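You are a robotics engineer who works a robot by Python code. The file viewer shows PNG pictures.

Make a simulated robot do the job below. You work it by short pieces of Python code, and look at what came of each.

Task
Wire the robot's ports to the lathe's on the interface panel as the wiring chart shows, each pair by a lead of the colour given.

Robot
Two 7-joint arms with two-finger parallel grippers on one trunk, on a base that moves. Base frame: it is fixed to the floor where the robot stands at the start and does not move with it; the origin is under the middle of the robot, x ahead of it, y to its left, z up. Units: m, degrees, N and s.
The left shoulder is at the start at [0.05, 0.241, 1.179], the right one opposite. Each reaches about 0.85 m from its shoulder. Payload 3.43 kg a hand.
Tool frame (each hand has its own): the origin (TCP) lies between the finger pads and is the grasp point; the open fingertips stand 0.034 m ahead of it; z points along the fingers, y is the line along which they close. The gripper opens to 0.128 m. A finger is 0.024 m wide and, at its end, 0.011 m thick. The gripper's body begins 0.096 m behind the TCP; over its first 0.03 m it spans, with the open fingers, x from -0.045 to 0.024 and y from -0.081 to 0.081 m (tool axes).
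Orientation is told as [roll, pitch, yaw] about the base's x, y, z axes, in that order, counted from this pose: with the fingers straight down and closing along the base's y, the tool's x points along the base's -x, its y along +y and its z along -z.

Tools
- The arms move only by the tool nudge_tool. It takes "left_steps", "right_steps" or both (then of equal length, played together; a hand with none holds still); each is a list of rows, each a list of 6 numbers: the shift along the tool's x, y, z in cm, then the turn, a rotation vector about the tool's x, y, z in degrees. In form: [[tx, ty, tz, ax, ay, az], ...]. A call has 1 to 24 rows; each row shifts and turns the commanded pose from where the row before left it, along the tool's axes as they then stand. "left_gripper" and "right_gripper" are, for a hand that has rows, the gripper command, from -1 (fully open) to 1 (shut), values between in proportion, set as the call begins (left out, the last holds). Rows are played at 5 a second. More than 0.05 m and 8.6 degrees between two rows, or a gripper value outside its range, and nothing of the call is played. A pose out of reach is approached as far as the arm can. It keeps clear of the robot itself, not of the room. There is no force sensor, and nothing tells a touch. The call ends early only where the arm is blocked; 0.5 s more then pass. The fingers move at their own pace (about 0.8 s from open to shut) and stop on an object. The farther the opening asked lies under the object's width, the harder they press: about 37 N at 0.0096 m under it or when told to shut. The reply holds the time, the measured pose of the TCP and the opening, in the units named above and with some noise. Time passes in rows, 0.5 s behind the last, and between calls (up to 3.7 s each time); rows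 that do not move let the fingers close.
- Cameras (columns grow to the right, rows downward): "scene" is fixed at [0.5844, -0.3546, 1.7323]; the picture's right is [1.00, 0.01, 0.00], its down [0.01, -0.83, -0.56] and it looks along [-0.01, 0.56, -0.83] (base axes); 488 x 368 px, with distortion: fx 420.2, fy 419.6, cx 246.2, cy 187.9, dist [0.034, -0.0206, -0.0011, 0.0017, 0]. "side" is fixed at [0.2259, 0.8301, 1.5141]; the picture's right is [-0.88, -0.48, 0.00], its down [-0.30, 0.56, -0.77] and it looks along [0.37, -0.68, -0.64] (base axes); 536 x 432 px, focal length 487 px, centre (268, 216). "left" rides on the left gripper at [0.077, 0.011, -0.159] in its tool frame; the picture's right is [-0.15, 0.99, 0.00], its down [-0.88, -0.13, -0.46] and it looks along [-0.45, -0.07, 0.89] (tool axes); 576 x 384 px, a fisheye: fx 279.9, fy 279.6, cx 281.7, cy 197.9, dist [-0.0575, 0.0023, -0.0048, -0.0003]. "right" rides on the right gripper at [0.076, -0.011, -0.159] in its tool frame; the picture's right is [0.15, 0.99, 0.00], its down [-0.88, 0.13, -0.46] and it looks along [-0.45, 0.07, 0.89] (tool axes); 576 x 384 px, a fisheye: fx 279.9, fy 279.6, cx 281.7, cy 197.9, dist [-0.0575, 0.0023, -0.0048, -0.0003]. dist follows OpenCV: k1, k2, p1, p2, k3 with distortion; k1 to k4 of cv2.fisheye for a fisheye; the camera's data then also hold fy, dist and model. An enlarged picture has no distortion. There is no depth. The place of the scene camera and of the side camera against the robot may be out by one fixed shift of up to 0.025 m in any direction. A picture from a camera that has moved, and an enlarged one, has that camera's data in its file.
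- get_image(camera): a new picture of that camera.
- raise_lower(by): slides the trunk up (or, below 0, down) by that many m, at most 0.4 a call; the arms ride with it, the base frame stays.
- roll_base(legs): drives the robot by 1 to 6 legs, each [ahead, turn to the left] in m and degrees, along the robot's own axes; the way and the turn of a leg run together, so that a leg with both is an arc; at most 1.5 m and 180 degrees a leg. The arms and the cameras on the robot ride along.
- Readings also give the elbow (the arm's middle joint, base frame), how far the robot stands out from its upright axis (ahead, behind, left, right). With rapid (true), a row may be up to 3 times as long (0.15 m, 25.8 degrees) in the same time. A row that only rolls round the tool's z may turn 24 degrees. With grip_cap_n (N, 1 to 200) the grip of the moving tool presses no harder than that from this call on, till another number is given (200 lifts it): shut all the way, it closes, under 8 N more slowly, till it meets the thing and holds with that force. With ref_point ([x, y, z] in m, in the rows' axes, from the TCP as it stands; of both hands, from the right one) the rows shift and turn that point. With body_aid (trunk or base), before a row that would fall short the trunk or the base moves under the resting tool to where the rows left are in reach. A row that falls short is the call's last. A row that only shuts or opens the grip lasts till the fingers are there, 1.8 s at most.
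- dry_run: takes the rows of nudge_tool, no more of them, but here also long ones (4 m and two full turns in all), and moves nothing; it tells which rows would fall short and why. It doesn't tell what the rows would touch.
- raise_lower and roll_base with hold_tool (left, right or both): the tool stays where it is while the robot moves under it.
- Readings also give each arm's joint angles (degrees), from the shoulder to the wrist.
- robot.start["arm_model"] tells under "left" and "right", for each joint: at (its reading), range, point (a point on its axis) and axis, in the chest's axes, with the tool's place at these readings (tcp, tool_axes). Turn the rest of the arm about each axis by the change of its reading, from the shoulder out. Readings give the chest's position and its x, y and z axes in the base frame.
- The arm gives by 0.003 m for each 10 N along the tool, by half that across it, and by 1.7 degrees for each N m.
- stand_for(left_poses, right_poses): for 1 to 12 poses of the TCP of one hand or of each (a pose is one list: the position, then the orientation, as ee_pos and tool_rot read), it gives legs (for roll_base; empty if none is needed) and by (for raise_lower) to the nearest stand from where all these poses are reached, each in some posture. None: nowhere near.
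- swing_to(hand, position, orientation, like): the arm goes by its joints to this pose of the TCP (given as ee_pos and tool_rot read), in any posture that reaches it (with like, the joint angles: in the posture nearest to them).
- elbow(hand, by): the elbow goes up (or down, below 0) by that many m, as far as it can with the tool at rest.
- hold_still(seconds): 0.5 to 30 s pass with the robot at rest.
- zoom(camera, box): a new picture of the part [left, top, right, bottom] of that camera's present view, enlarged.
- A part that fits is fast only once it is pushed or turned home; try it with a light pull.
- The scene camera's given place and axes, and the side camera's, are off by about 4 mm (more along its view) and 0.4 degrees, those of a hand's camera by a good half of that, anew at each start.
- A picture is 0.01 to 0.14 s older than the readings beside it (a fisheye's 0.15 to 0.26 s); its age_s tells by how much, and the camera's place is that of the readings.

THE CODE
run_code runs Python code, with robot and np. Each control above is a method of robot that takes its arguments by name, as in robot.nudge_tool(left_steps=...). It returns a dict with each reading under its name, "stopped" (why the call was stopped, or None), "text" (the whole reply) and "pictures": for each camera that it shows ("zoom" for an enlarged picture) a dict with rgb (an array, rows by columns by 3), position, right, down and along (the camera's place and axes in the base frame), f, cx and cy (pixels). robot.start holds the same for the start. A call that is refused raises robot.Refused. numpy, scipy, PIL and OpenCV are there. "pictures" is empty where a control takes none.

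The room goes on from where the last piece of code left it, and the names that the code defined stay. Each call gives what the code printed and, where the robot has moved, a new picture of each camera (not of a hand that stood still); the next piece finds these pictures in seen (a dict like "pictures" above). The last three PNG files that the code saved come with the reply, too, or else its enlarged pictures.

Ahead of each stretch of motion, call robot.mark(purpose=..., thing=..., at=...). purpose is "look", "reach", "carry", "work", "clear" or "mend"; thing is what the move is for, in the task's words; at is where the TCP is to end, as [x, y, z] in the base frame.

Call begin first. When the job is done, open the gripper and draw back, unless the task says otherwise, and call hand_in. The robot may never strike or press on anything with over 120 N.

Request:
begin()

```text
The code runs in /workdir/runs/start0.
clock: 0.0
left_ee_pos: [0.3991, 0.3423, 1.1457]
left_tool_rot: [0.0, 0.1, 0.1]
left_opening: 0.128
left_joint angles: [-17.7, 129.2, 31.9, 101.8, 128.1, -90.3, 29.2]
left_elbow: [0.1291, 0.4752, 1.3659]
right_ee_pos: [0.3056, 0.0062, 1.1637]
right_tool_rot: [0.0, 0.0, 0.0]
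right_opening: 0.1278
right_joint angles: [114.1, 10.7, -72.0, 101.2, -61.3, 105.6, -81.7]
right_elbow: [0.332, -0.2813, 1.3106]
trunk travel left (down, up): [-0.35, 0.051]
robot x, y, heading: [0.0006, 0.0033, -0.2]
stands out: [0.444, 0.28, 0.549, 0.336]
chest position: [-0.0005, 0.0005, 1.1795]
chest axes: [[1.0, 0.0, 0.0], [0.0, 1.0, 0.0], [0.0, 0.0, 1.0]]
at 0 s; pictures: scene, right, left, side
```

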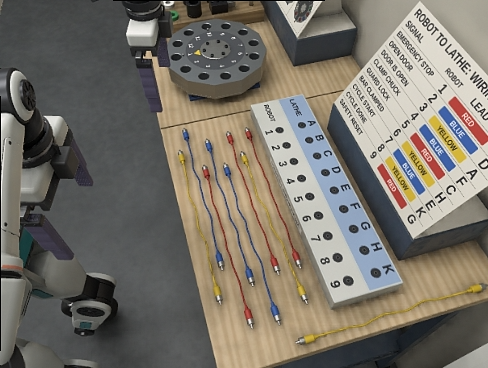

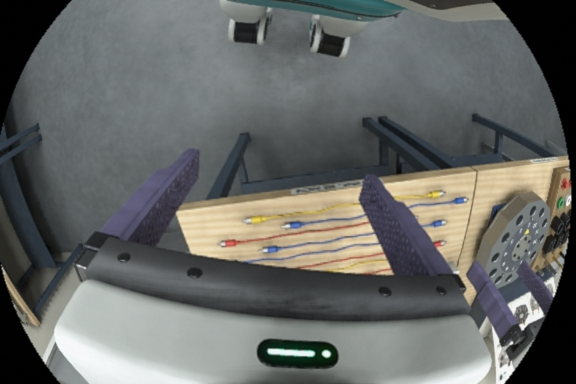

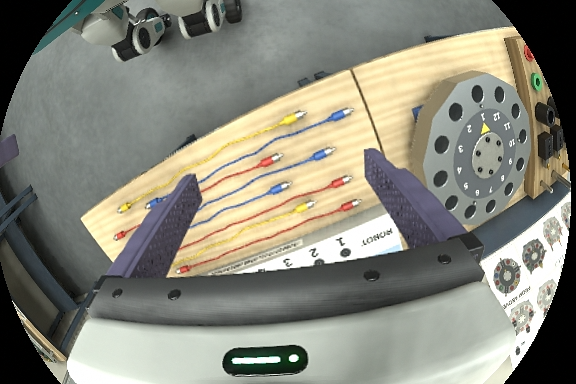

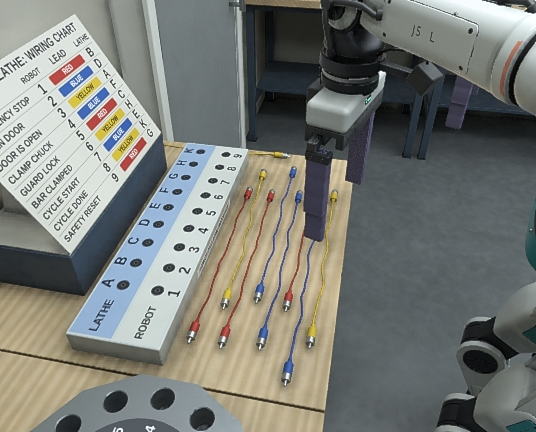

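```python
from PIL import Image
import json
print(robot.start.keys())
print(robot.start['arm_model'])
for k,p in robot.start['pictures'].items():
    print(k,{a:b for a,b in p.items() if a!='rgb'})
r=robot.zoom(camera='scene',box=[330,0,488,240])
Image.fromarray(r['pictures']['zoom']['rgb']).save('a.png')
print({a:b for a,b in r['pictures']['zoom'].items() if a!='rgb'}, r['pictures']['zoom']['rgb'].shape)
r=robot.zoom(camera='side',box=[0,10,180,260])
Image.fromarray(r['pictures']['zoom']['rgb']).save('b.png')
r=robot.zoom(camera='scene',box=[160,90,420,350])
Image.fromarray(r['pictures']['zoom']['rgb']).save('c.png')
```

```text
dict_keys(['stopped', 'text', 'clock', 'left_ee_pos', 'left_tool_rot', 'left_opening', 'left_joint angles', 'left_elbow', 'right_ee_pos', 'right_tool_rot', 'right_opening', 'right_joint angles', 'right_elbow', 'trunk travel left (down, up)', 'robot x, y, heading', 'stands out', 'chest position', 'chest axes', 'pictures', 'arm_model'])
{'left': {'at': [-17.65, 129.23, 31.87, 101.85, 128.07, -90.28, 29.15], 'range': [[-66.0, 170.0], [-23.0, 147.0], [-147.0, 147.0], [2.0, 144.0], [-164.0, 164.0], [-115.0, 115.0], [-172.0, 172.0]], 'point': [[0.05, 0.1768, 0.0], [0.05, 0.2412, 0.0], [0.0678, 0.3132, 0.056], [0.1281, 0.4746, 0.1894], [0.2196, 0.4418, 0.2023], [0.3979, 0.3427, 0.2035], [0.398, 0.3427, 0.1485]], 'axis': [[0.0, -1.0, 0.0], [0.9529, 0.0, -0.3033], [-0.1918, -0.7747, -0.6026], [0.3035, 0.5371, -0.787], [-0.8741, 0.4858, -0.0056], [-0.4858, -0.8741, -0.0004], [-0.0008, 0.0, 1.0]], 'slides': [False, False, False, False, False, False, False], 'tcp': [0.3981, 0.3427, -0.0325], 'tool_axes': [[-1.0, -0.0015, -0.0008], [-0.0015, 1.0, 0.0], [0.0008, 0.0, -1.0]]}, 'right': {'at': [114.07, 10.75, -72.02, 101.23, -61.32, 105.6, -81.66], 'range': [[-66.0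, 170.0], [-23.0, 147.0], [-147.0, 147.0], [2.0, 144.0], [-164.0, 164.0], [-115.0, 115.0], [-172.0, 172.0]], 'point': [[0.05, -0.1767, 0.0], [0.05, -0.2411, 0.0], [0.1334, -0.2585, 0.0373], [0.3288, -0.2803, 0.1313], [0.3332, -0.1888, 0.1664], [0.3047, 0.0056, 0.2214], [0.3047, 0.0056, 0.1664]], 'axis': [[0.0, -1.0, 0.0], [0.4079, 0.0, -0.913], [0.897, -0.1865, 0.4007], [-0.4405, -0.3033, 0.8449], [-0.1393, 0.9529, 0.2694], [-0.9895, -0.1447, 0.0002], [-0.0003, 0.0006, -1.0]], 'slides': [False, False, False, False, False, False, False], 'tcp': [0.3047, 0.0057, -0.0146], 'tool_axes': [[-1.0, 0.0003, 0.0003], [0.0003, 1.0, 0.0006], [-0.0003, 0.0006, -1.0]]}}
scene {'position': array([ 0.5844, -0.3546,  1.7323]), 'right': array([0.9999, 0.0136, 0.    ]), 'down': array([ 0.0113, -0.8278, -0.561 ]), 'along': array([-0.0076,  0.5609, -0.8278]), 'f': 420.2, 'cx': 246.2, 'cy': 187.9, 'fy': 419.6, 'dist': array([ 0.034 , -0.0206, -0.0011,  0.0017,  0.    ]), 'model': 'radial', 'age_s': 0.107}
right {'position': array([ 0.2274, -0.0061,  1.3233]), 'right': array([-1.461e-01,  9.893e-01,  7.000e-04]), 'down': array([0.8809, 0.1298, 0.4551]), 'along': array([ 0.4501,  0.0672, -0.8904]), 'f': 279.9, 'cx': 281.7, 'cy': 197.9, 'fy': 279.6, 'dist': array([-0.0575,  0.0023, -0.0048, -0.0003]), 'model': 'fisheye', 'age_s': 0.177}
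left {'position': array([0.3203, 0.3556, 1.3043]), 'right': array([ 1.449e-01,  9.894e-01, -1.000e-04]), 'down': array([ 0.8808, -0.129 ,  0.4555]), 'along': array([ 0.4507, -0.0661, -0.8902]), 'f': 279.9, 'cx': 281.7, 'cy': 197.9, 'fy': 279.6, 'dist': array([-0.0575,  0.0023, -0.0048, -0.0003]), 'model': 'fisheye', 'age_s': 0.175}
side {'position': array([0.2259, 0.8301, 1.5141]), 'right': array([-0.8782, -0.4783,  0.    ]), 'down': array([-0.3038,  0.5577, -0.7725]), 'along': array([ 0.3695, -0.6784, -0.6351]), 'f': 487.3, 'cx': 268.0, 'cy': 216.0, 'age_s': 0.115}
{'position': array([ 0.5844, -0.3546,  1.7323]), 'right': array([0.9999, 0.0136, 0.    ]), 'down': array([ 0.0113, -0.8278, -0.561 ]), 'along': array([-0.0076,  0.5609, -0.8278]), 'f': 655.9, 'cx': 106.4, 'cy': 291.0, 'age_s': 0.107} (372, 488, 3)
at 0 s; pictures: a.png, b.png, c.png
```

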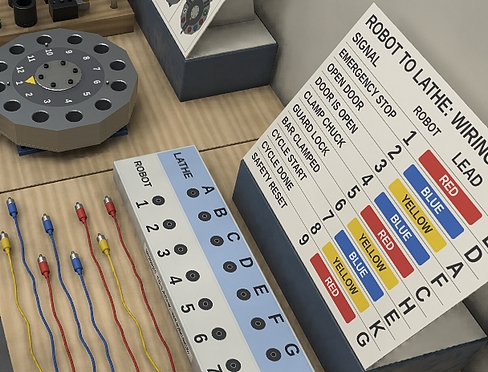

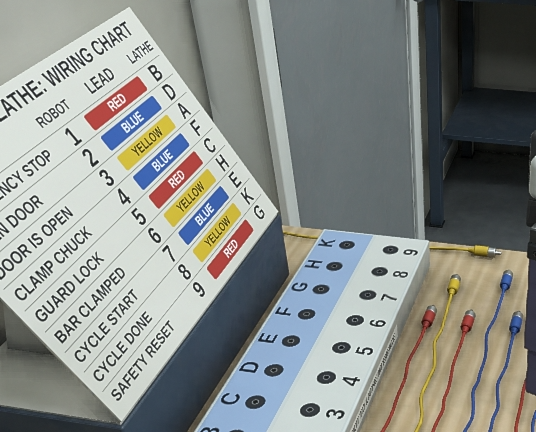

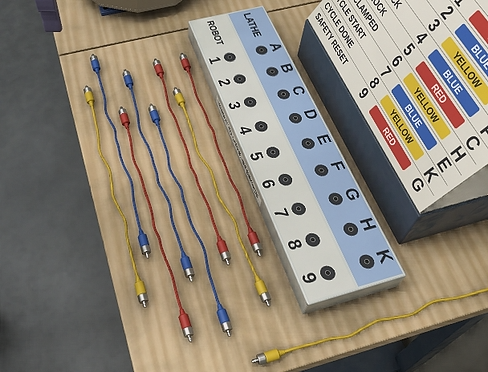

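```python
def Z(cam,box,name=None,scale=2):
    r=robot.zoom(camera=cam,box=box)
    p=r['pictures']['zoom']
    if name:
        im=Image.fromarray(p['rgb'])
        im=im.resize((im.width*scale,im.height*scale),Image.LANCZOS)
        im.save(name)
    return p
p=Z('left',[170,190,410,300],'a.png')
p=Z('side',[170,280,340,400],'b.png')
p=Z('scene',[200,240,330,350],'c.png')
```

```text
at 0 s; pictures: a.png, b.png, c.png
```

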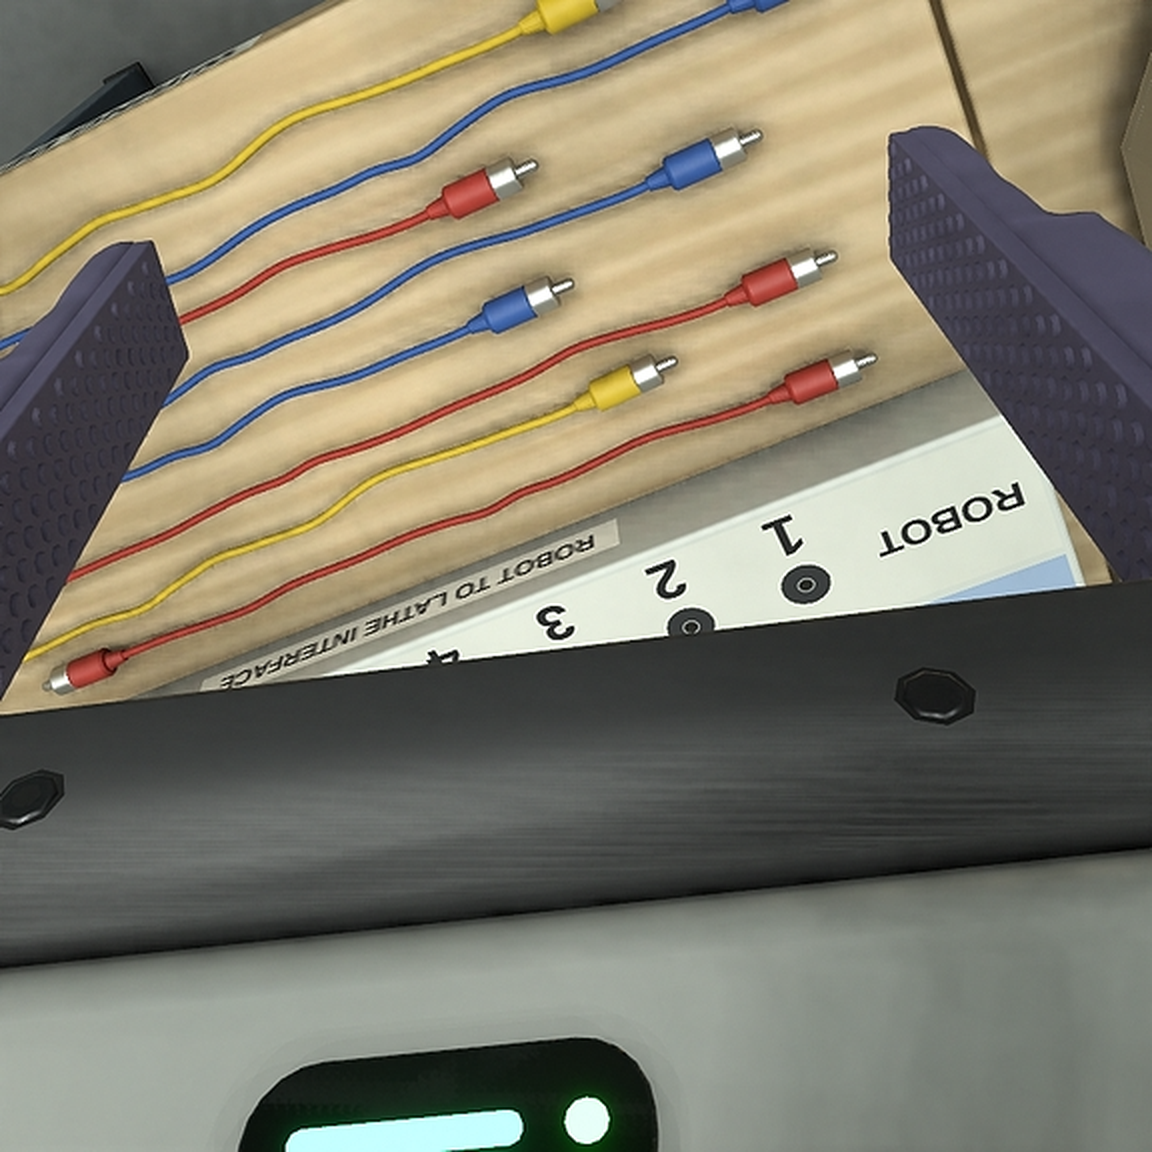

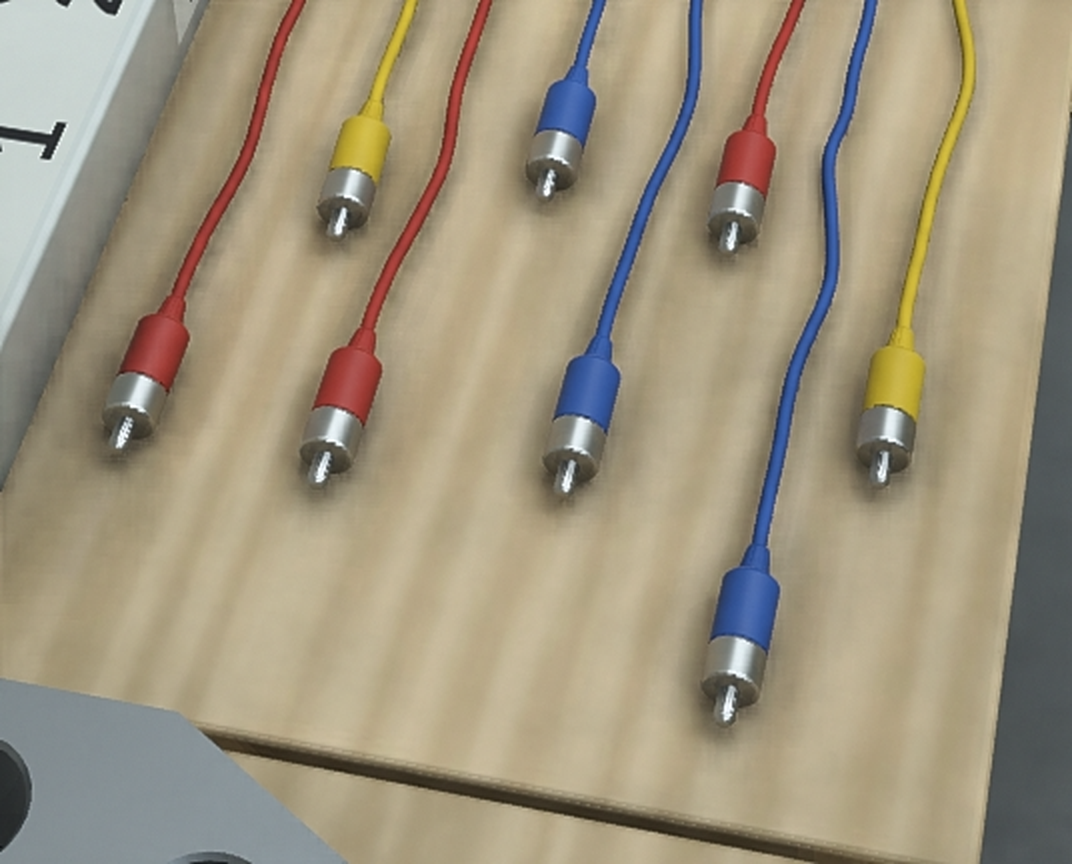

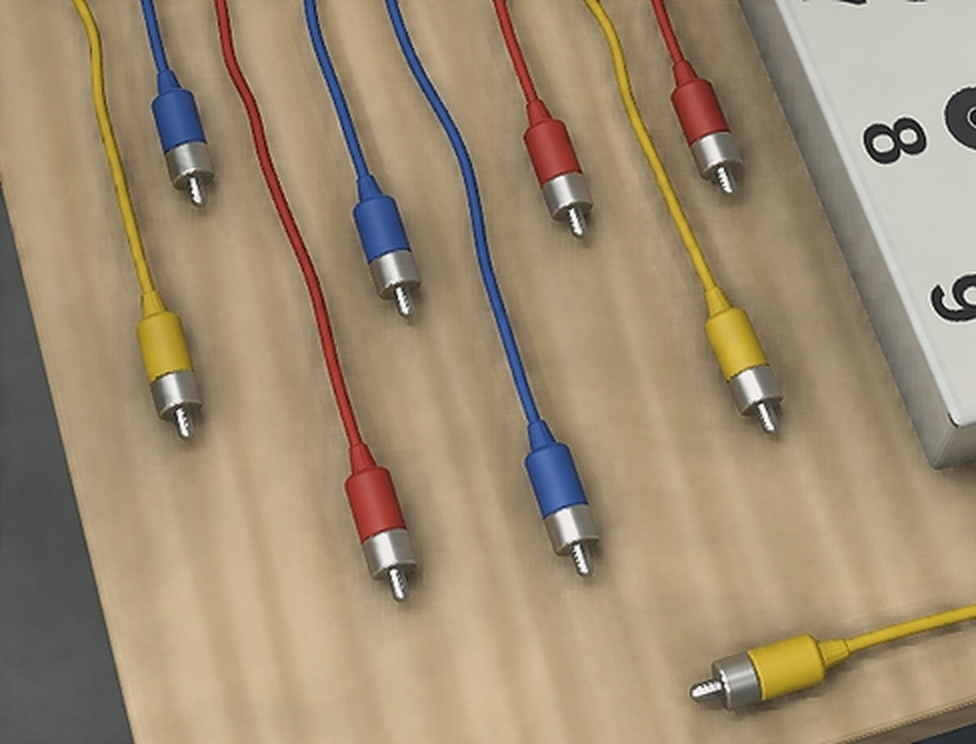

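```python
p=Z('side',[90,240,190,320],'a.png')
p=Z('scene',[310,220,400,310],'b.png')
p=Z('side',[280,100,400,250],'c.png')
```

```text
at 0 s; pictures: a.png, b.png, c.png
```

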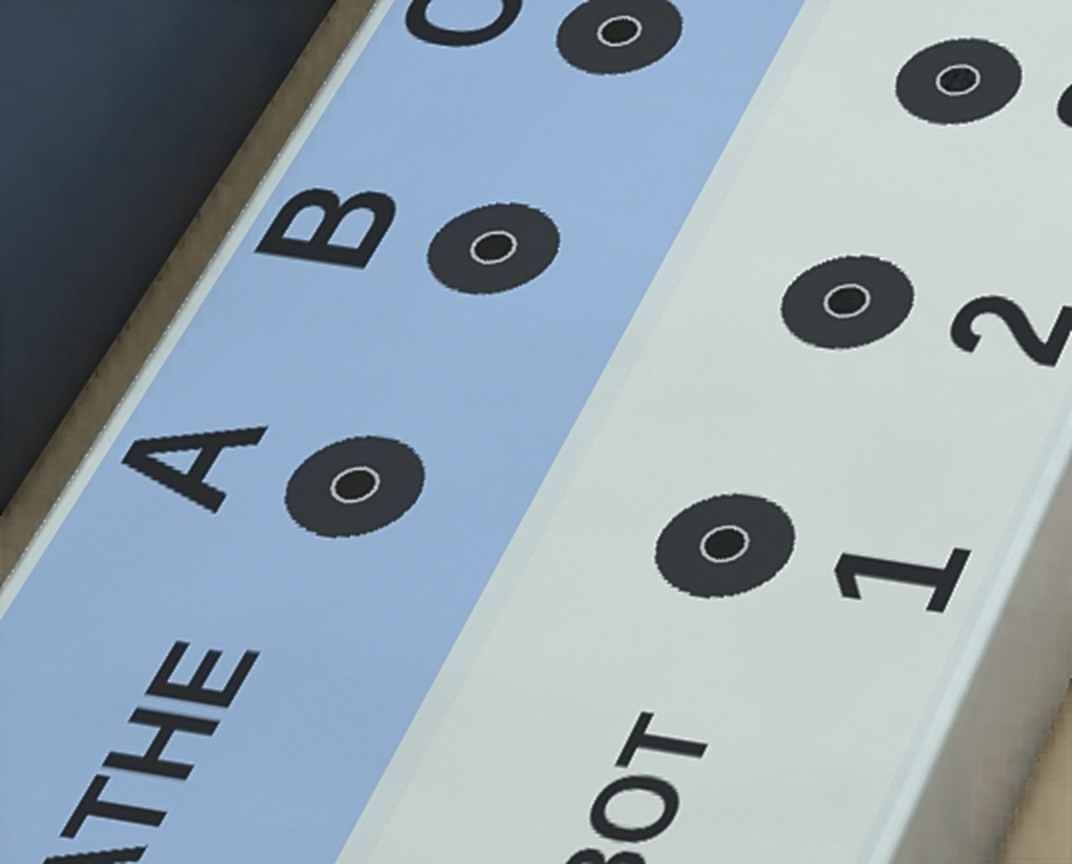

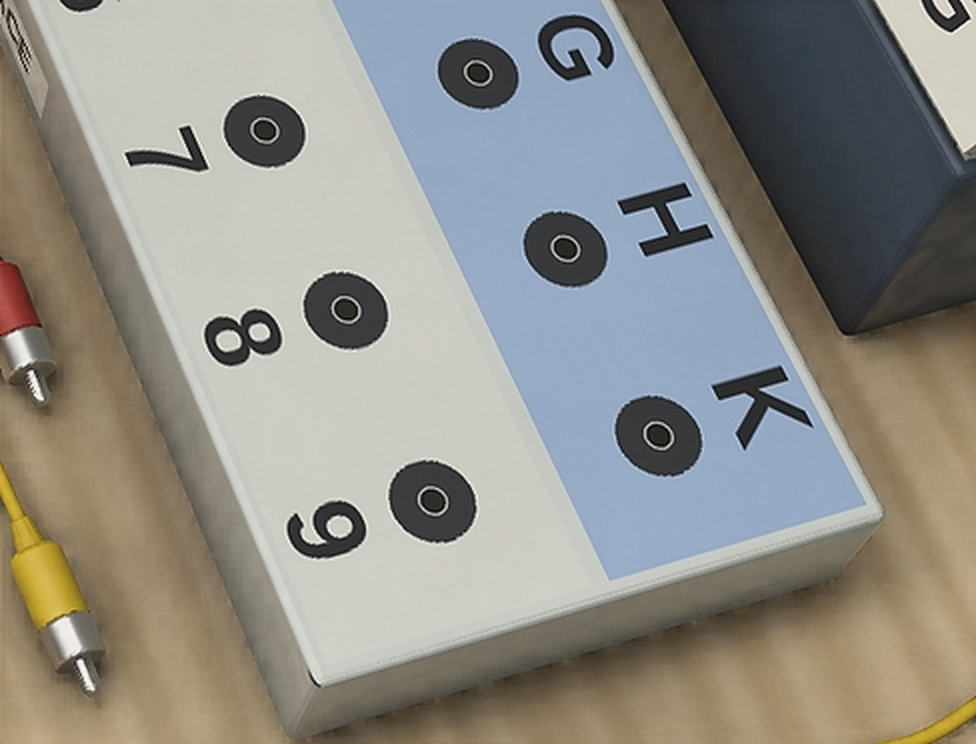

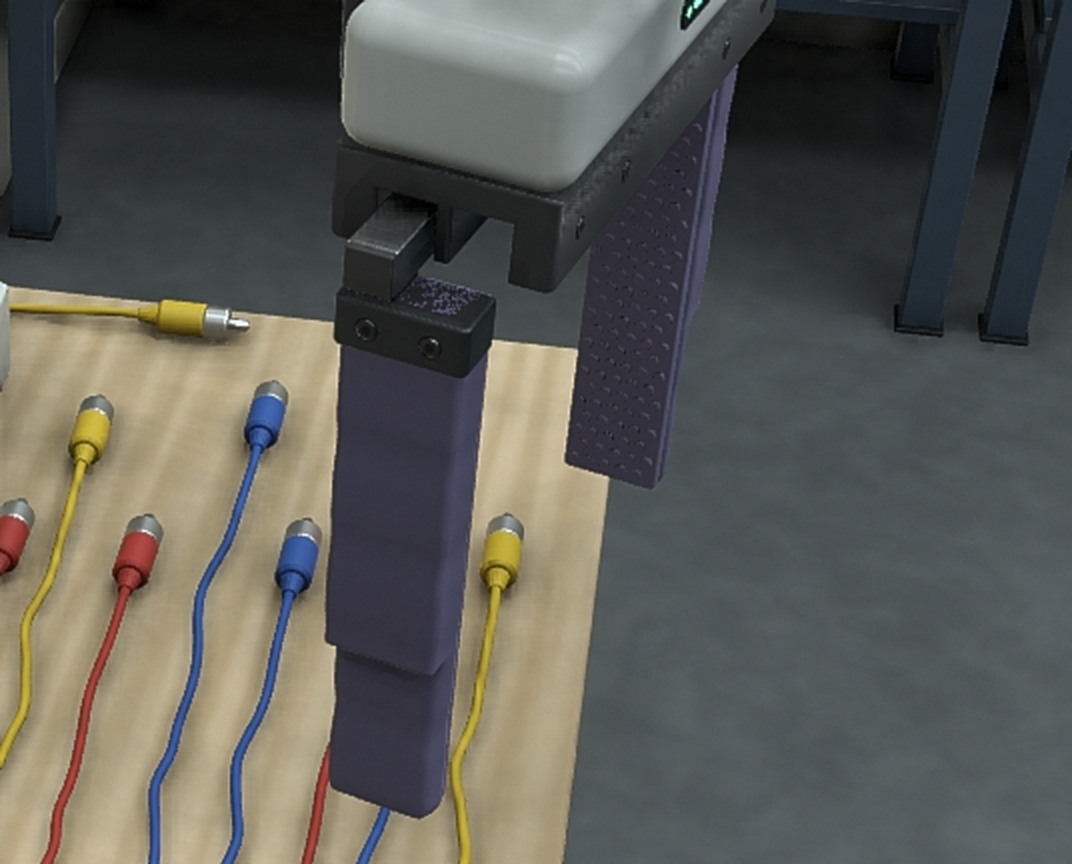

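```python
import cv2
from scipy import ndimage as ndi
from scipy.spatial.transform import Rotation as Rot
from scipy.optimize import least_squares
np.set_printoptions(precision=4,suppress=True,linewidth=150)
def camR(p):
    M=np.array([p['right'],p['down'],p['along']]).T
    u,s,vt=np.linalg.svd(M); return u@vt
def ncoord(p,uv):
    uv=np.array(uv,float).reshape(-1,1,2)
    K=np.array([[p['f'],0,p['cx']],[0,p.get('fy',p['f']),p['cy']],[0,0,1]])
    m=p.get('model')
    if m=='fisheye': n=cv2.fisheye.undistortPoints(uv,K,np.array(p['dist']).reshape(4,1))
    elif m=='radial': n=cv2.undistortPoints(uv,K,np.array(p['dist']))
    else: n=(uv-[p['cx'],p['cy']])/p['f']
    return n.reshape(-1,2)
def ray(p,uv):
    n=ncoord(p,uv)[0]; d=camR(p)@np.array([n[0],n[1],1.]); return np.array(p['position']),d/np.linalg.norm(d)
def proj(p,X):
    X=np.array(X,float).reshape(-1,3); c=(X-p['position'])@camR(p)
    K=np.array([[p['f'],0,p['cx']],[0,p.get('fy',p['f']),p['cy']],[0,0,1]])
    m=p.get('model')
    if m=='fisheye': uv=cv2.fisheye.projectPoints(c.reshape(-1,1,3),np.zeros(3),np.zeros(3),K,np.array(p['dist']).reshape(4,1))[0]
    elif m=='radial': uv=cv2.projectPoints(c.reshape(-1,1,3),np.zeros(3),np.zeros(3),K,np.array(p['dist']))[0]
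    else: uv=c[:,:2]/c[:,2:]*p['f']+[p['cx'],p['cy']]
    return uv.reshape(-1,2)
def tri(rays):
    A=np.zeros((3,3));b=np.zeros(3)
    for o,d in rays:
        P=np.eye(3)-np.outer(d,d);A+=P;b+=P@o
    X=np.linalg.solve(A,b)
    return X,[np.linalg.norm(np.cross(X-o,d)) for o,d in rays]
def onz(p,uv,z):
    o,d=ray(p,uv);return o+d*(z-o[2])/d[2]
S=robot.start['pictures']
sc={'1':(280,131),'2':(286,146),'3':(294,162),'4':(301,179),'5':(309,197),'6':(318,216),'7':(328,236),'8':(338,258),'9':(348,280),
    'A':(302,125),'B':(309,141),'C':(317,156),'D':(325,172),'E':(334,190),'F':(344,209),'G':(354,229),'H':(365,250),'K':(376,273)}
sd={'1':(157,291),'2':(169,268),'3':(180,247),'4':(189,228),'5':(198,211),'6':(206,195),'7':(213,181),'8':(219,167),'9':(225,154),
    'A':(123,285),'B':(136,263),'C':(148,242),'D':(158,224),'E':(168,207),'F':(177,192),'G':(185,177),'H':(193,164),'K':(200,151)}
def disc_center(p,uv,rad):
    g=p['rgb'].astype(float).max(axis=2)
    H,W=g.shape
    u,v=uv
    x0,x1,y0,y1=int(max(0,u-rad)),int(min(W,u+rad)),int(max(0,v-rad)),int(min(H,v+rad))
    sub=g[y0:y1,x0:x1]
    lo=np.percentile(sub,5);hi=np.percentile(sub,70)
    m=ndi.binary_fill_holes(sub<(lo+hi)/2)
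    lab,n=ndi.label(m)
    best=None
    for i in range(1,n+1):
        ys,xs=np.nonzero(lab==i)
        if len(ys)<30: continue
        d=np.hypot(xs.mean()+x0-u,ys.mean()+y0-v)
        if best is None or d<best[0]: best=(d,xs.mean()+x0,ys.mean()+y0,len(ys),np.sqrt(np.linalg.eigvalsh(np.cov(xs,ys)))*2)
    return best
obs={}
for cam,tab in (('scene',sc),('side',sd)):
    for k,uv in tab.items():
        p=Z(cam,[uv[0]-40,uv[1]-31,uv[0]+40,uv[1]+31])
        o,d=ray(S[cam],uv); g=proj(p,o+d)[0]
        b=disc_center(p,g,65)
        obs[cam,k]=(p,b)
for k in sc:
    rs=[ray(obs[c,k][0],obs[c,k][1][1:3]) for c in ('scene','side')]
    X,e=tri(rs)
    p,b=obs['scene',k]
    print(k,X,np.round(e,4),round(b[0],1),round(obs['side',k][1][0],1), b[4][1]*2/p['f']*np.dot(X-p['position'],p['along']))
```

```text
1 [0.6662 0.4189 0.8754] [0.0021 0.0021] 7.1 5.0 0.02246758654965401
2 [0.6827 0.3652 0.8753] [0.0021 0.0021] 5.1 1.2 0.0223506971063101
3 [0.6993 0.3116 0.8754] [0.002 0.002] 4.5 4.6 0.022500929357130967
4 [0.7158 0.2581 0.8754] [0.0019 0.0019] 4.7 3.2 0.022578406795390093
5 [0.7324 0.2043 0.8754] [0.0018 0.0018] 5.3 3.6 0.022602036880506552
6 [0.7489 0.1508 0.8754] [0.0018 0.0018] 3.8 4.4 0.02274718041142621
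7 [0.7655 0.0972 0.8755] [0.0016 0.0016] 2.9 2.6 0.022867346253745396
8 [0.7821 0.0436 0.8754] [0.0015 0.0015] 4.4 4.2 0.02318528105423908
9 [ 0.7986 -0.01    0.8754] [0.0014 0.0014] 3.8 7.2 0.02349768042517391
A [0.7274 0.4378 0.8754] [0.0022 0.0022] 1.7 0.4 0.02247398167723101
B [0.744  0.3842 0.8754] [0.0021 0.0021] 6.2 1.1 0.02252822035127031
C [0.7606 0.3305 0.8754] [0.002 0.002] 1.3 4.8 0.022648512723717106
D [0.7771 0.277  0.8755] [0.0019 0.0019] 3.3 3.3 0.022726407592509
E [0.7937 0.2232 0.8754] [0.0019 0.0019] 1.7 2.8 0.022853732948220122
F [0.8103 0.1698 0.8755] [0.0018 0.0018] 2.8 2.6 0.023010014253117814
G [0.8268 0.1162 0.8755] [0.0017 0.0017] 2.9 5.5 0.023128782613734744
H [0.8434 0.0625 0.8755] [0.0016 0.0016] 4.6 3.1 0.023508344487685986
K [0.86   0.0089 0.8754] [0.0015 0.0015] 2.3 6.6 0.02380891426176365
at 0 s; pictures: 044_zoom.png, 045_zoom.png, 046_zoom.png
```

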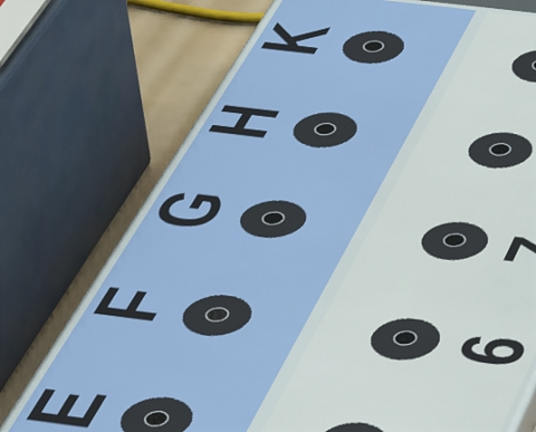

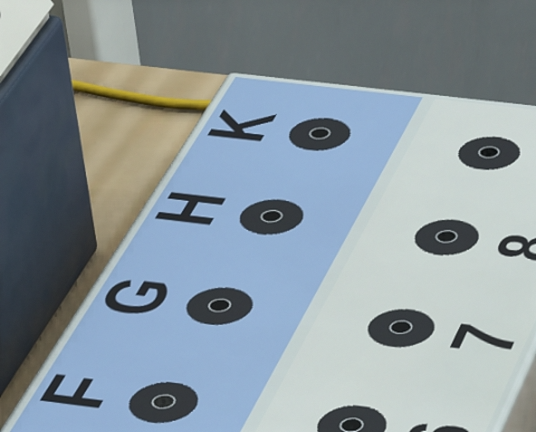

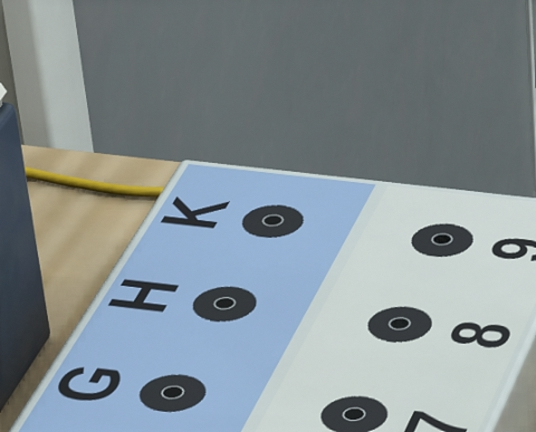

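```python
p1=Z('left',[318,82,366,130],'a.png',1)
p2=Z('side',[250,345,330,407],'b.png',2)
p3=Z('scene',[270,305,350,365],'c.png',2)
for p in (p1,p2,p3): print({a:b for a,b in p.items() if a!='rgb'},p['rgb'].shape)
```

```text
{'position': array([0.3203, 0.3556, 1.3043]), 'right': array([ 0.1449,  0.9894, -0.0001]), 'down': array([ 0.8808, -0.129 ,  0.4555]), 'along': array([ 0.4507, -0.0661, -0.8902]), 'f': 2148.7, 'cx': -217.5, 'cy': 1055.1, 'age_s': 0.175} (576, 576, 3)
{'position': array([0.2259, 0.8301, 1.5141]), 'right': array([-0.8782, -0.4783,  0.    ]), 'down': array([-0.3038,  0.5577, -0.7725]), 'along': array([ 0.3695, -0.6784, -0.6351]), 'f': 3265.0, 'cx': 120.6, 'cy': -856.0, 'age_s': 0.115} (432, 536, 3)
{'position': array([ 0.5844, -0.3546,  1.7323]), 'right': array([0.9999, 0.0136, 0.    ]), 'down': array([ 0.0113, -0.8278, -0.561 ]), 'along': array([-0.0076,  0.5609, -0.8278]), 'f': 2574.0, 'cx': -144.4, 'cy': -712.6, 'age_s': 0.107} (372, 488, 3)
at 0 s; pictures: a.png, b.png, c.png
```

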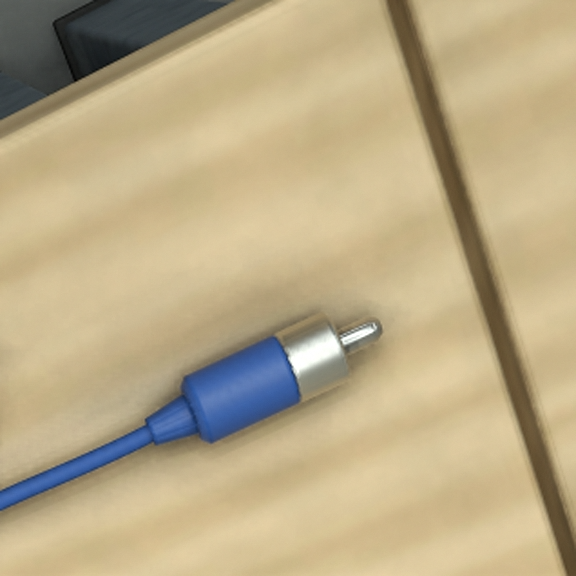

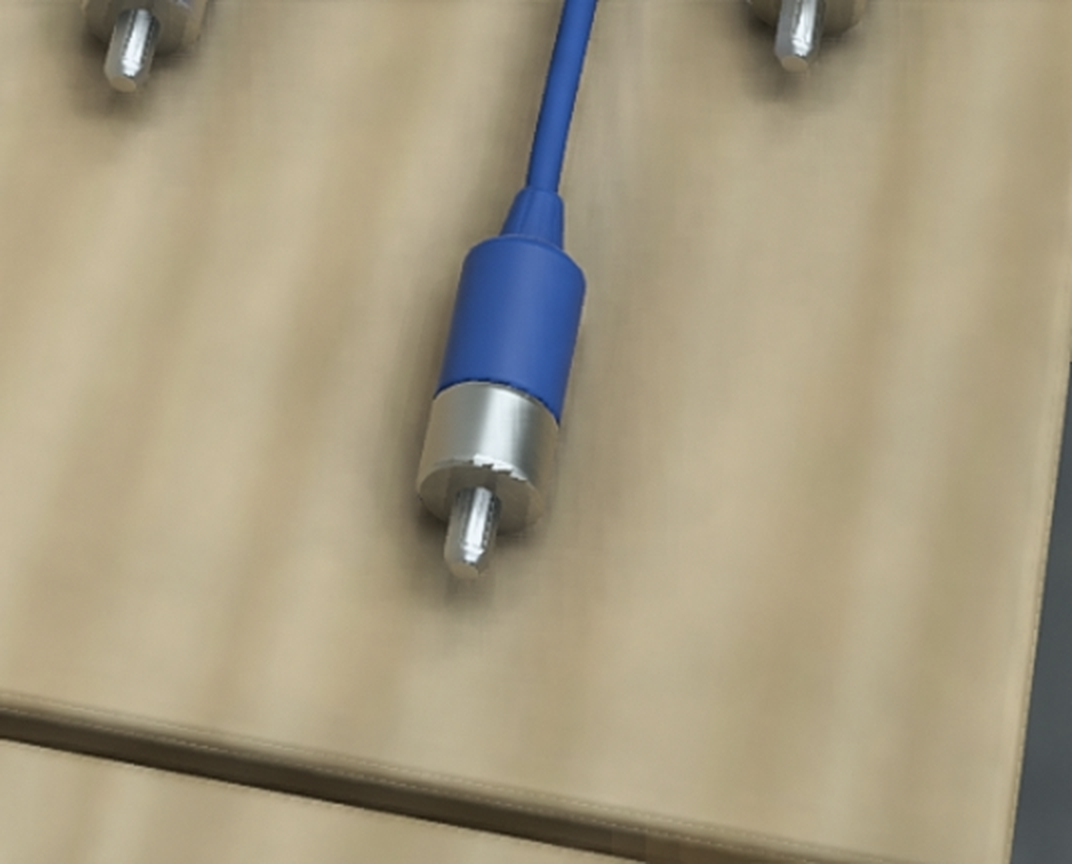

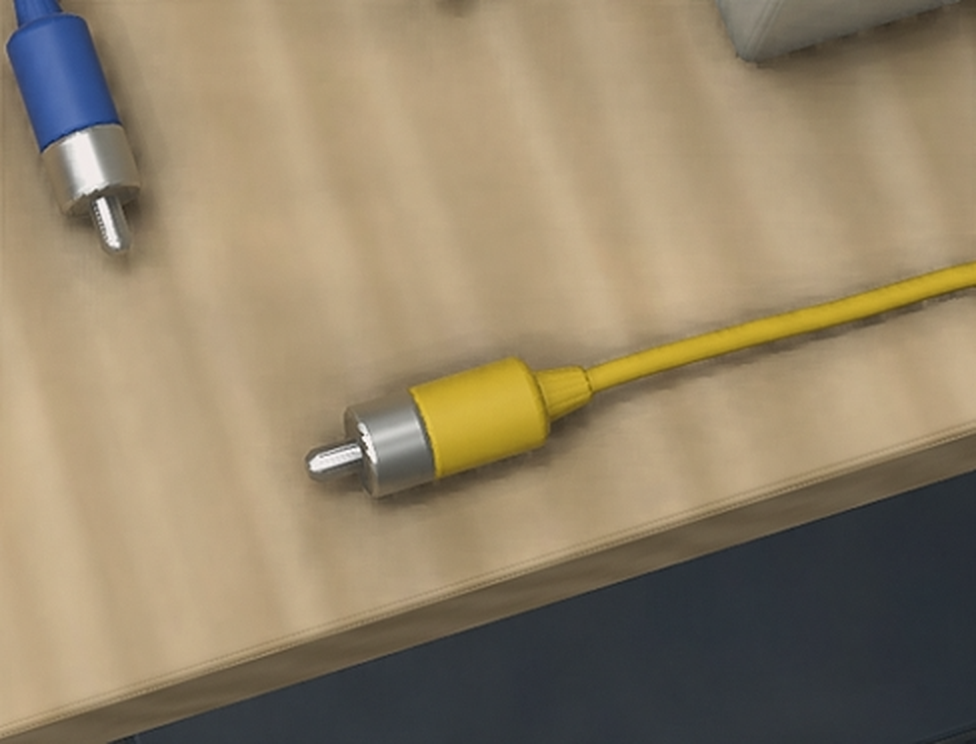

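```python
# scene zoom of same plug
p4=Z('scene',[150,110,230,170],'a.png',2)
p5=Z('right',[436,176,484,224],'b.png',1)
p6=Z('left',[325,215,373,263],'c.png',1)
print(tri([ray(p1,(381,326)),ray(p2,(233,285))]))
for z in (0.83,0.84,0.85):
    pts=[onz(p1,uv,z) for uv in [(382,326),(338,344),(287,367),(192,409),(150,429)]]
    print(z,pts[0],[round(np.linalg.norm(q-pts[0]),4) for q in pts], np.linalg.norm(onz(p1,(232,354),z)-onz(p1,(260,420),z)))
```

```text
(array([0.3999, 0.4646, 0.8526]), [np.float64(0.003489239169395931), np.float64(0.003489239169395887)])
0.83 [0.4076 0.4708 0.83  ] [np.float64(0.0), np.float64(0.0096), np.float64(0.0209), np.float64(0.0423), np.float64(0.0519)] 0.015524916760709847
0.84 [0.4057 0.4684 0.84  ] [np.float64(0.0), np.float64(0.0094), np.float64(0.0205), np.float64(0.0414), np.float64(0.0508)] 0.015197594037523906
0.85 [0.4039 0.4659 0.85  ] [np.float64(0.0), np.float64(0.0092), np.float64(0.02), np.float64(0.0405), np.float64(0.0497)] 0.014870271314337912
at 0 s; pictures: a.png, b.png, c.png
```

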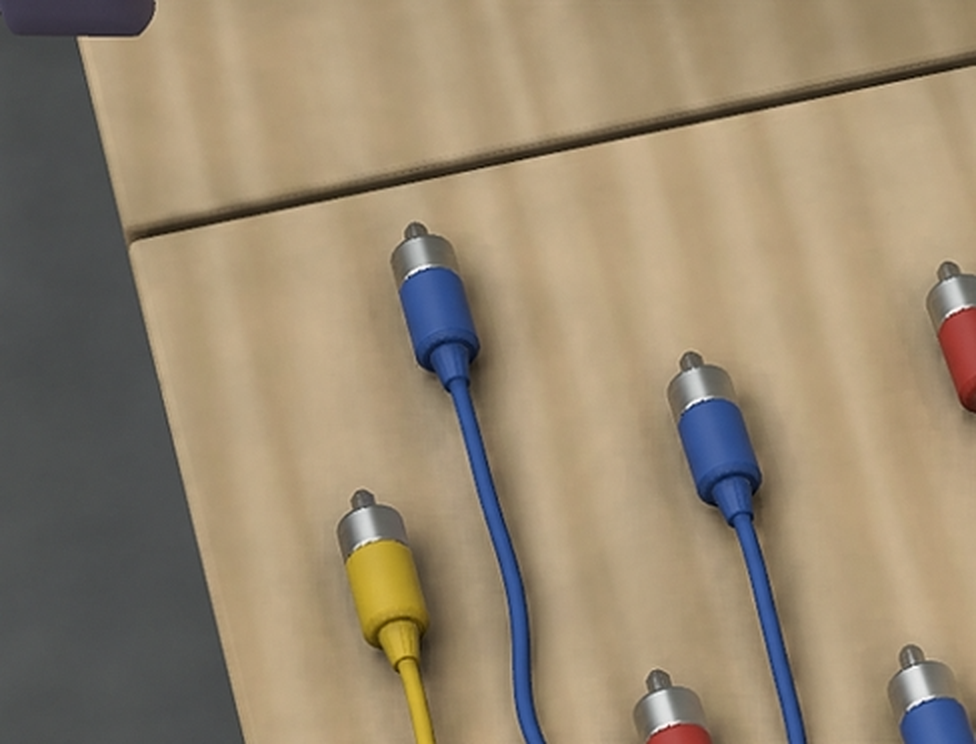

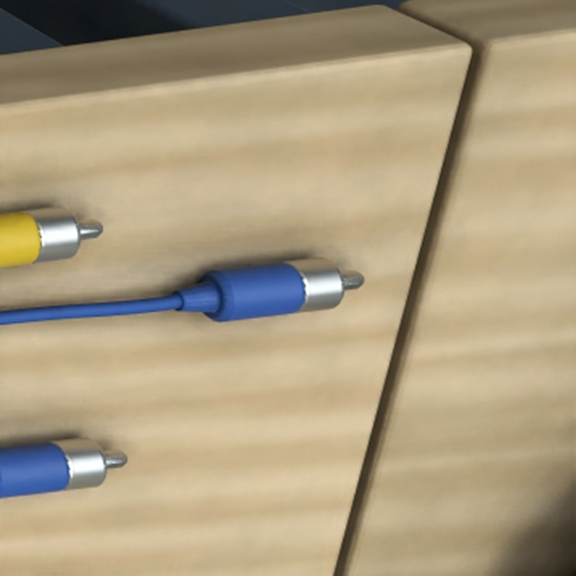

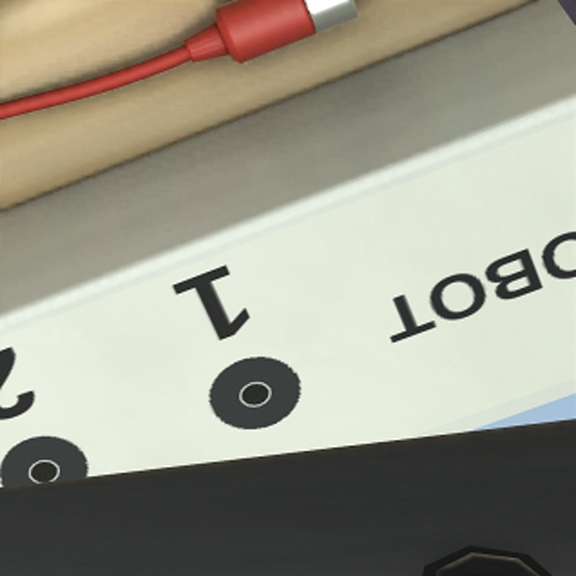

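```python
def colorscore(rgb,col):
    f=cv2.GaussianBlur(rgb.astype(np.float32),(0,0),0.8)+1
    R,G,B=f[...,0],f[...,1],f[...,2]; s=R+G+B
    if col=='R': return np.clip(((R-G)/s-0.12)/0.16,0,1)
    if col=='B': return np.clip(((B-R)/s+0.02)/0.2,0,1)
    if col=='Y': return np.clip(((G-B)/s-0.15)/0.12,0,1)
DIM=dict(r=0.0078,ls=0.0115,lb=0.032,lt=0.042,rb0=0.0043,rb1=0.003,ch=0.002,pin=0.010,rp=0.0025)
_th=np.linspace(0,2*np.pi,40,endpoint=False)
def rings(P,d,prof):
    a=np.cross(d,[0.3,0.2,1.]);a/=np.linalg.norm(a);b=np.cross(d,a)
    c=np.outer(np.cos(_th),a)+np.outer(np.sin(_th),b)
    return np.vstack([P-s*d+r*c for s,r in prof])
def hull(p,pts):
    uv=proj(p,pts).astype(np.float32)
    return cv2.convexHull(uv).reshape(-1,2)
def sdf_poly(h,X):
    # approx signed distance to convex polygon (max over edges)
    e=np.roll(h,-1,0)-h; L=np.linalg.norm(e,axis=1); ok=L>1e-6
    n=np.stack([e[ok,1],-e[ok,0]],1)/L[ok,None]; c=(n*h[ok]).sum(1)
    sg=np.sign(c-n@h.mean(0)); n*=sg[:,None]; c*=sg
    return (X@n.T-c).max(1)
def plug_sdf(p,P,d,X,D=DIM):
    # P = centre of sleeve front face, d = pin direction; signed distance (px) of coloured region
    r=D['r']
    body=sdf_poly(hull(p,rings(P,d,[(D['ls'],r),(D['lb']-D['ch'],r),(D['lb'],r-D['ch'])])),X)
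    boot=sdf_poly(hull(p,rings(P,d,[(D['lb'],D['rb0']),(D['lt'],D['rb1'])])),X)
    s=np.minimum(body,boot)
    if np.dot(p['position']-(P-D['ls']*d),d)>0:
        sl=sdf_poly(hull(p,rings(P,d,[(0,r),(D['ls'],r)])),X)
        s=np.maximum(s,-sl)
    return s
def draw_plug(img,p,P,d,sc=1,col=(0,255,0),D=DIM):
    r=D['r']
    for prof in ([(-D['pin'],D['rp']*.5),(-D['pin']+.0015,D['rp']),(0,D['rp'])],[(0,r),(D['ls'],r)],[(D['ls'],r),(D['lb']-D['ch'],r),(D['lb'],r-D['ch'])],[(D['lb'],D['rb0']),(D['lt'],D['rb1'])]):
        h=hull(p,rings(P,d,prof))
        cv2.polylines(img,[(((h+.5)*sc-.5)*16).astype(np.int32)],True,col,1,cv2.LINE_AA,4)
def zoom_at(cam,X,half=None,pic=None,size=0.05):
    p=pic if pic is not None else CUR[cam]
    uv=proj(p,X)[0]
    H,W=p['rgb'].shape[:2]
    if half is None:
        dist=np.linalg.norm(np.array(X)-p['position']); half=max(size/dist*p['f'],W/12 if cam in('scene','side') else 30)
    hw=half; hh=half*(H/W if cam in('scene','side') else 1)
    u=np.clip(uv[0],hw,W-hw); v=np.clip(uv[1],hh,H-hh)
    return Z(cam,[int(round(u-hw)),int(round(v-hh)),int(round(u+hw)),int(round(v+hh))])
CUR=dict(S)
# rough: body centres in the scene picture
leadcol=dict(zip(range(1,10),'YBRBBRYRY'))
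rough={(1,'a'):(182,158),(2,'a'):(186,136),(3,'a'):(207,173),(4,'a'):(210,147),(5,'a'):(227,171),(6,'a'):(230,139),(7,'a'):(245,159),(8,'a'):(249,134),
 (1,'b'):(218,291),(2,'b'):(219,259),(3,'b'):(248,314),(4,'b'):(248,274),(5,'b'):(275,310),(6,'b'):(274,263),(7,'b'):(302,291),(8,'b'):(296,257),(9,'a'):(310,339),(9,'b'):(476,289)}
U=np.array([0.295,-0.9555,0]);V=np.array([0.9555,0.295,0]);ZZ=np.array([0,0,1.])
def blob(p,col,guess):
    m=(colorscore(p['rgb'],col)>0.5).astype(np.uint8)
    dt=cv2.distanceTransform(m,cv2.DIST_L2,3)
    lab,n=ndi.label(dt>max(0.55*dt.max(),6))
    if n==0: return None
    cs=np.array(ndi.center_of_mass(lab>0,lab,range(1,n+1)))[:,::-1]
    i=np.argmin(np.linalg.norm(cs-guess,axis=1)); return cs[i]
pv={}
for key,uv in rough.items():
    X=onz(S['scene'],uv,0.845)
    pv[key]={}
    for cam in ('scene','side','left','right'):
        g=proj(S[cam],X)[0]; H,W=S[cam]['rgb'].shape[:2]
        if not(0<g[0]<W and 0<g[1]<H): continue
        if cam in('left','right') and g[1]>275: continue
        p=zoom_at(cam,X)
        pv[key][cam]=p
tiles=[]
for key in rough:
    row=[]
    for cam in ('scene','side','left','right'):
        if cam in pv[key]:
            p=pv[key][cam]; im=p['rgb'].copy(); X=onz(S['scene'],rough[key],0.845)
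            g=proj(p,X)[0]; cv2.circle(im,(int(g[0]),int(g[1])),8,(0,255,0),3)
            im=cv2.resize(im,(160,140),interpolation=cv2.INTER_AREA)
        else: im=np.zeros((140,160,3),np.uint8)
        cv2.putText(im,f'{key[0]}{key[1]}',(2,14),0,0.5,(255,255,255),1)
        row.append(im)
    tiles.append(np.hstack(row))
Image.fromarray(np.hstack([np.vstack(tiles[:9]),np.vstack(tiles[9:])])).save('a.png')
```

```text
at 0 s; pictures: a.png
```

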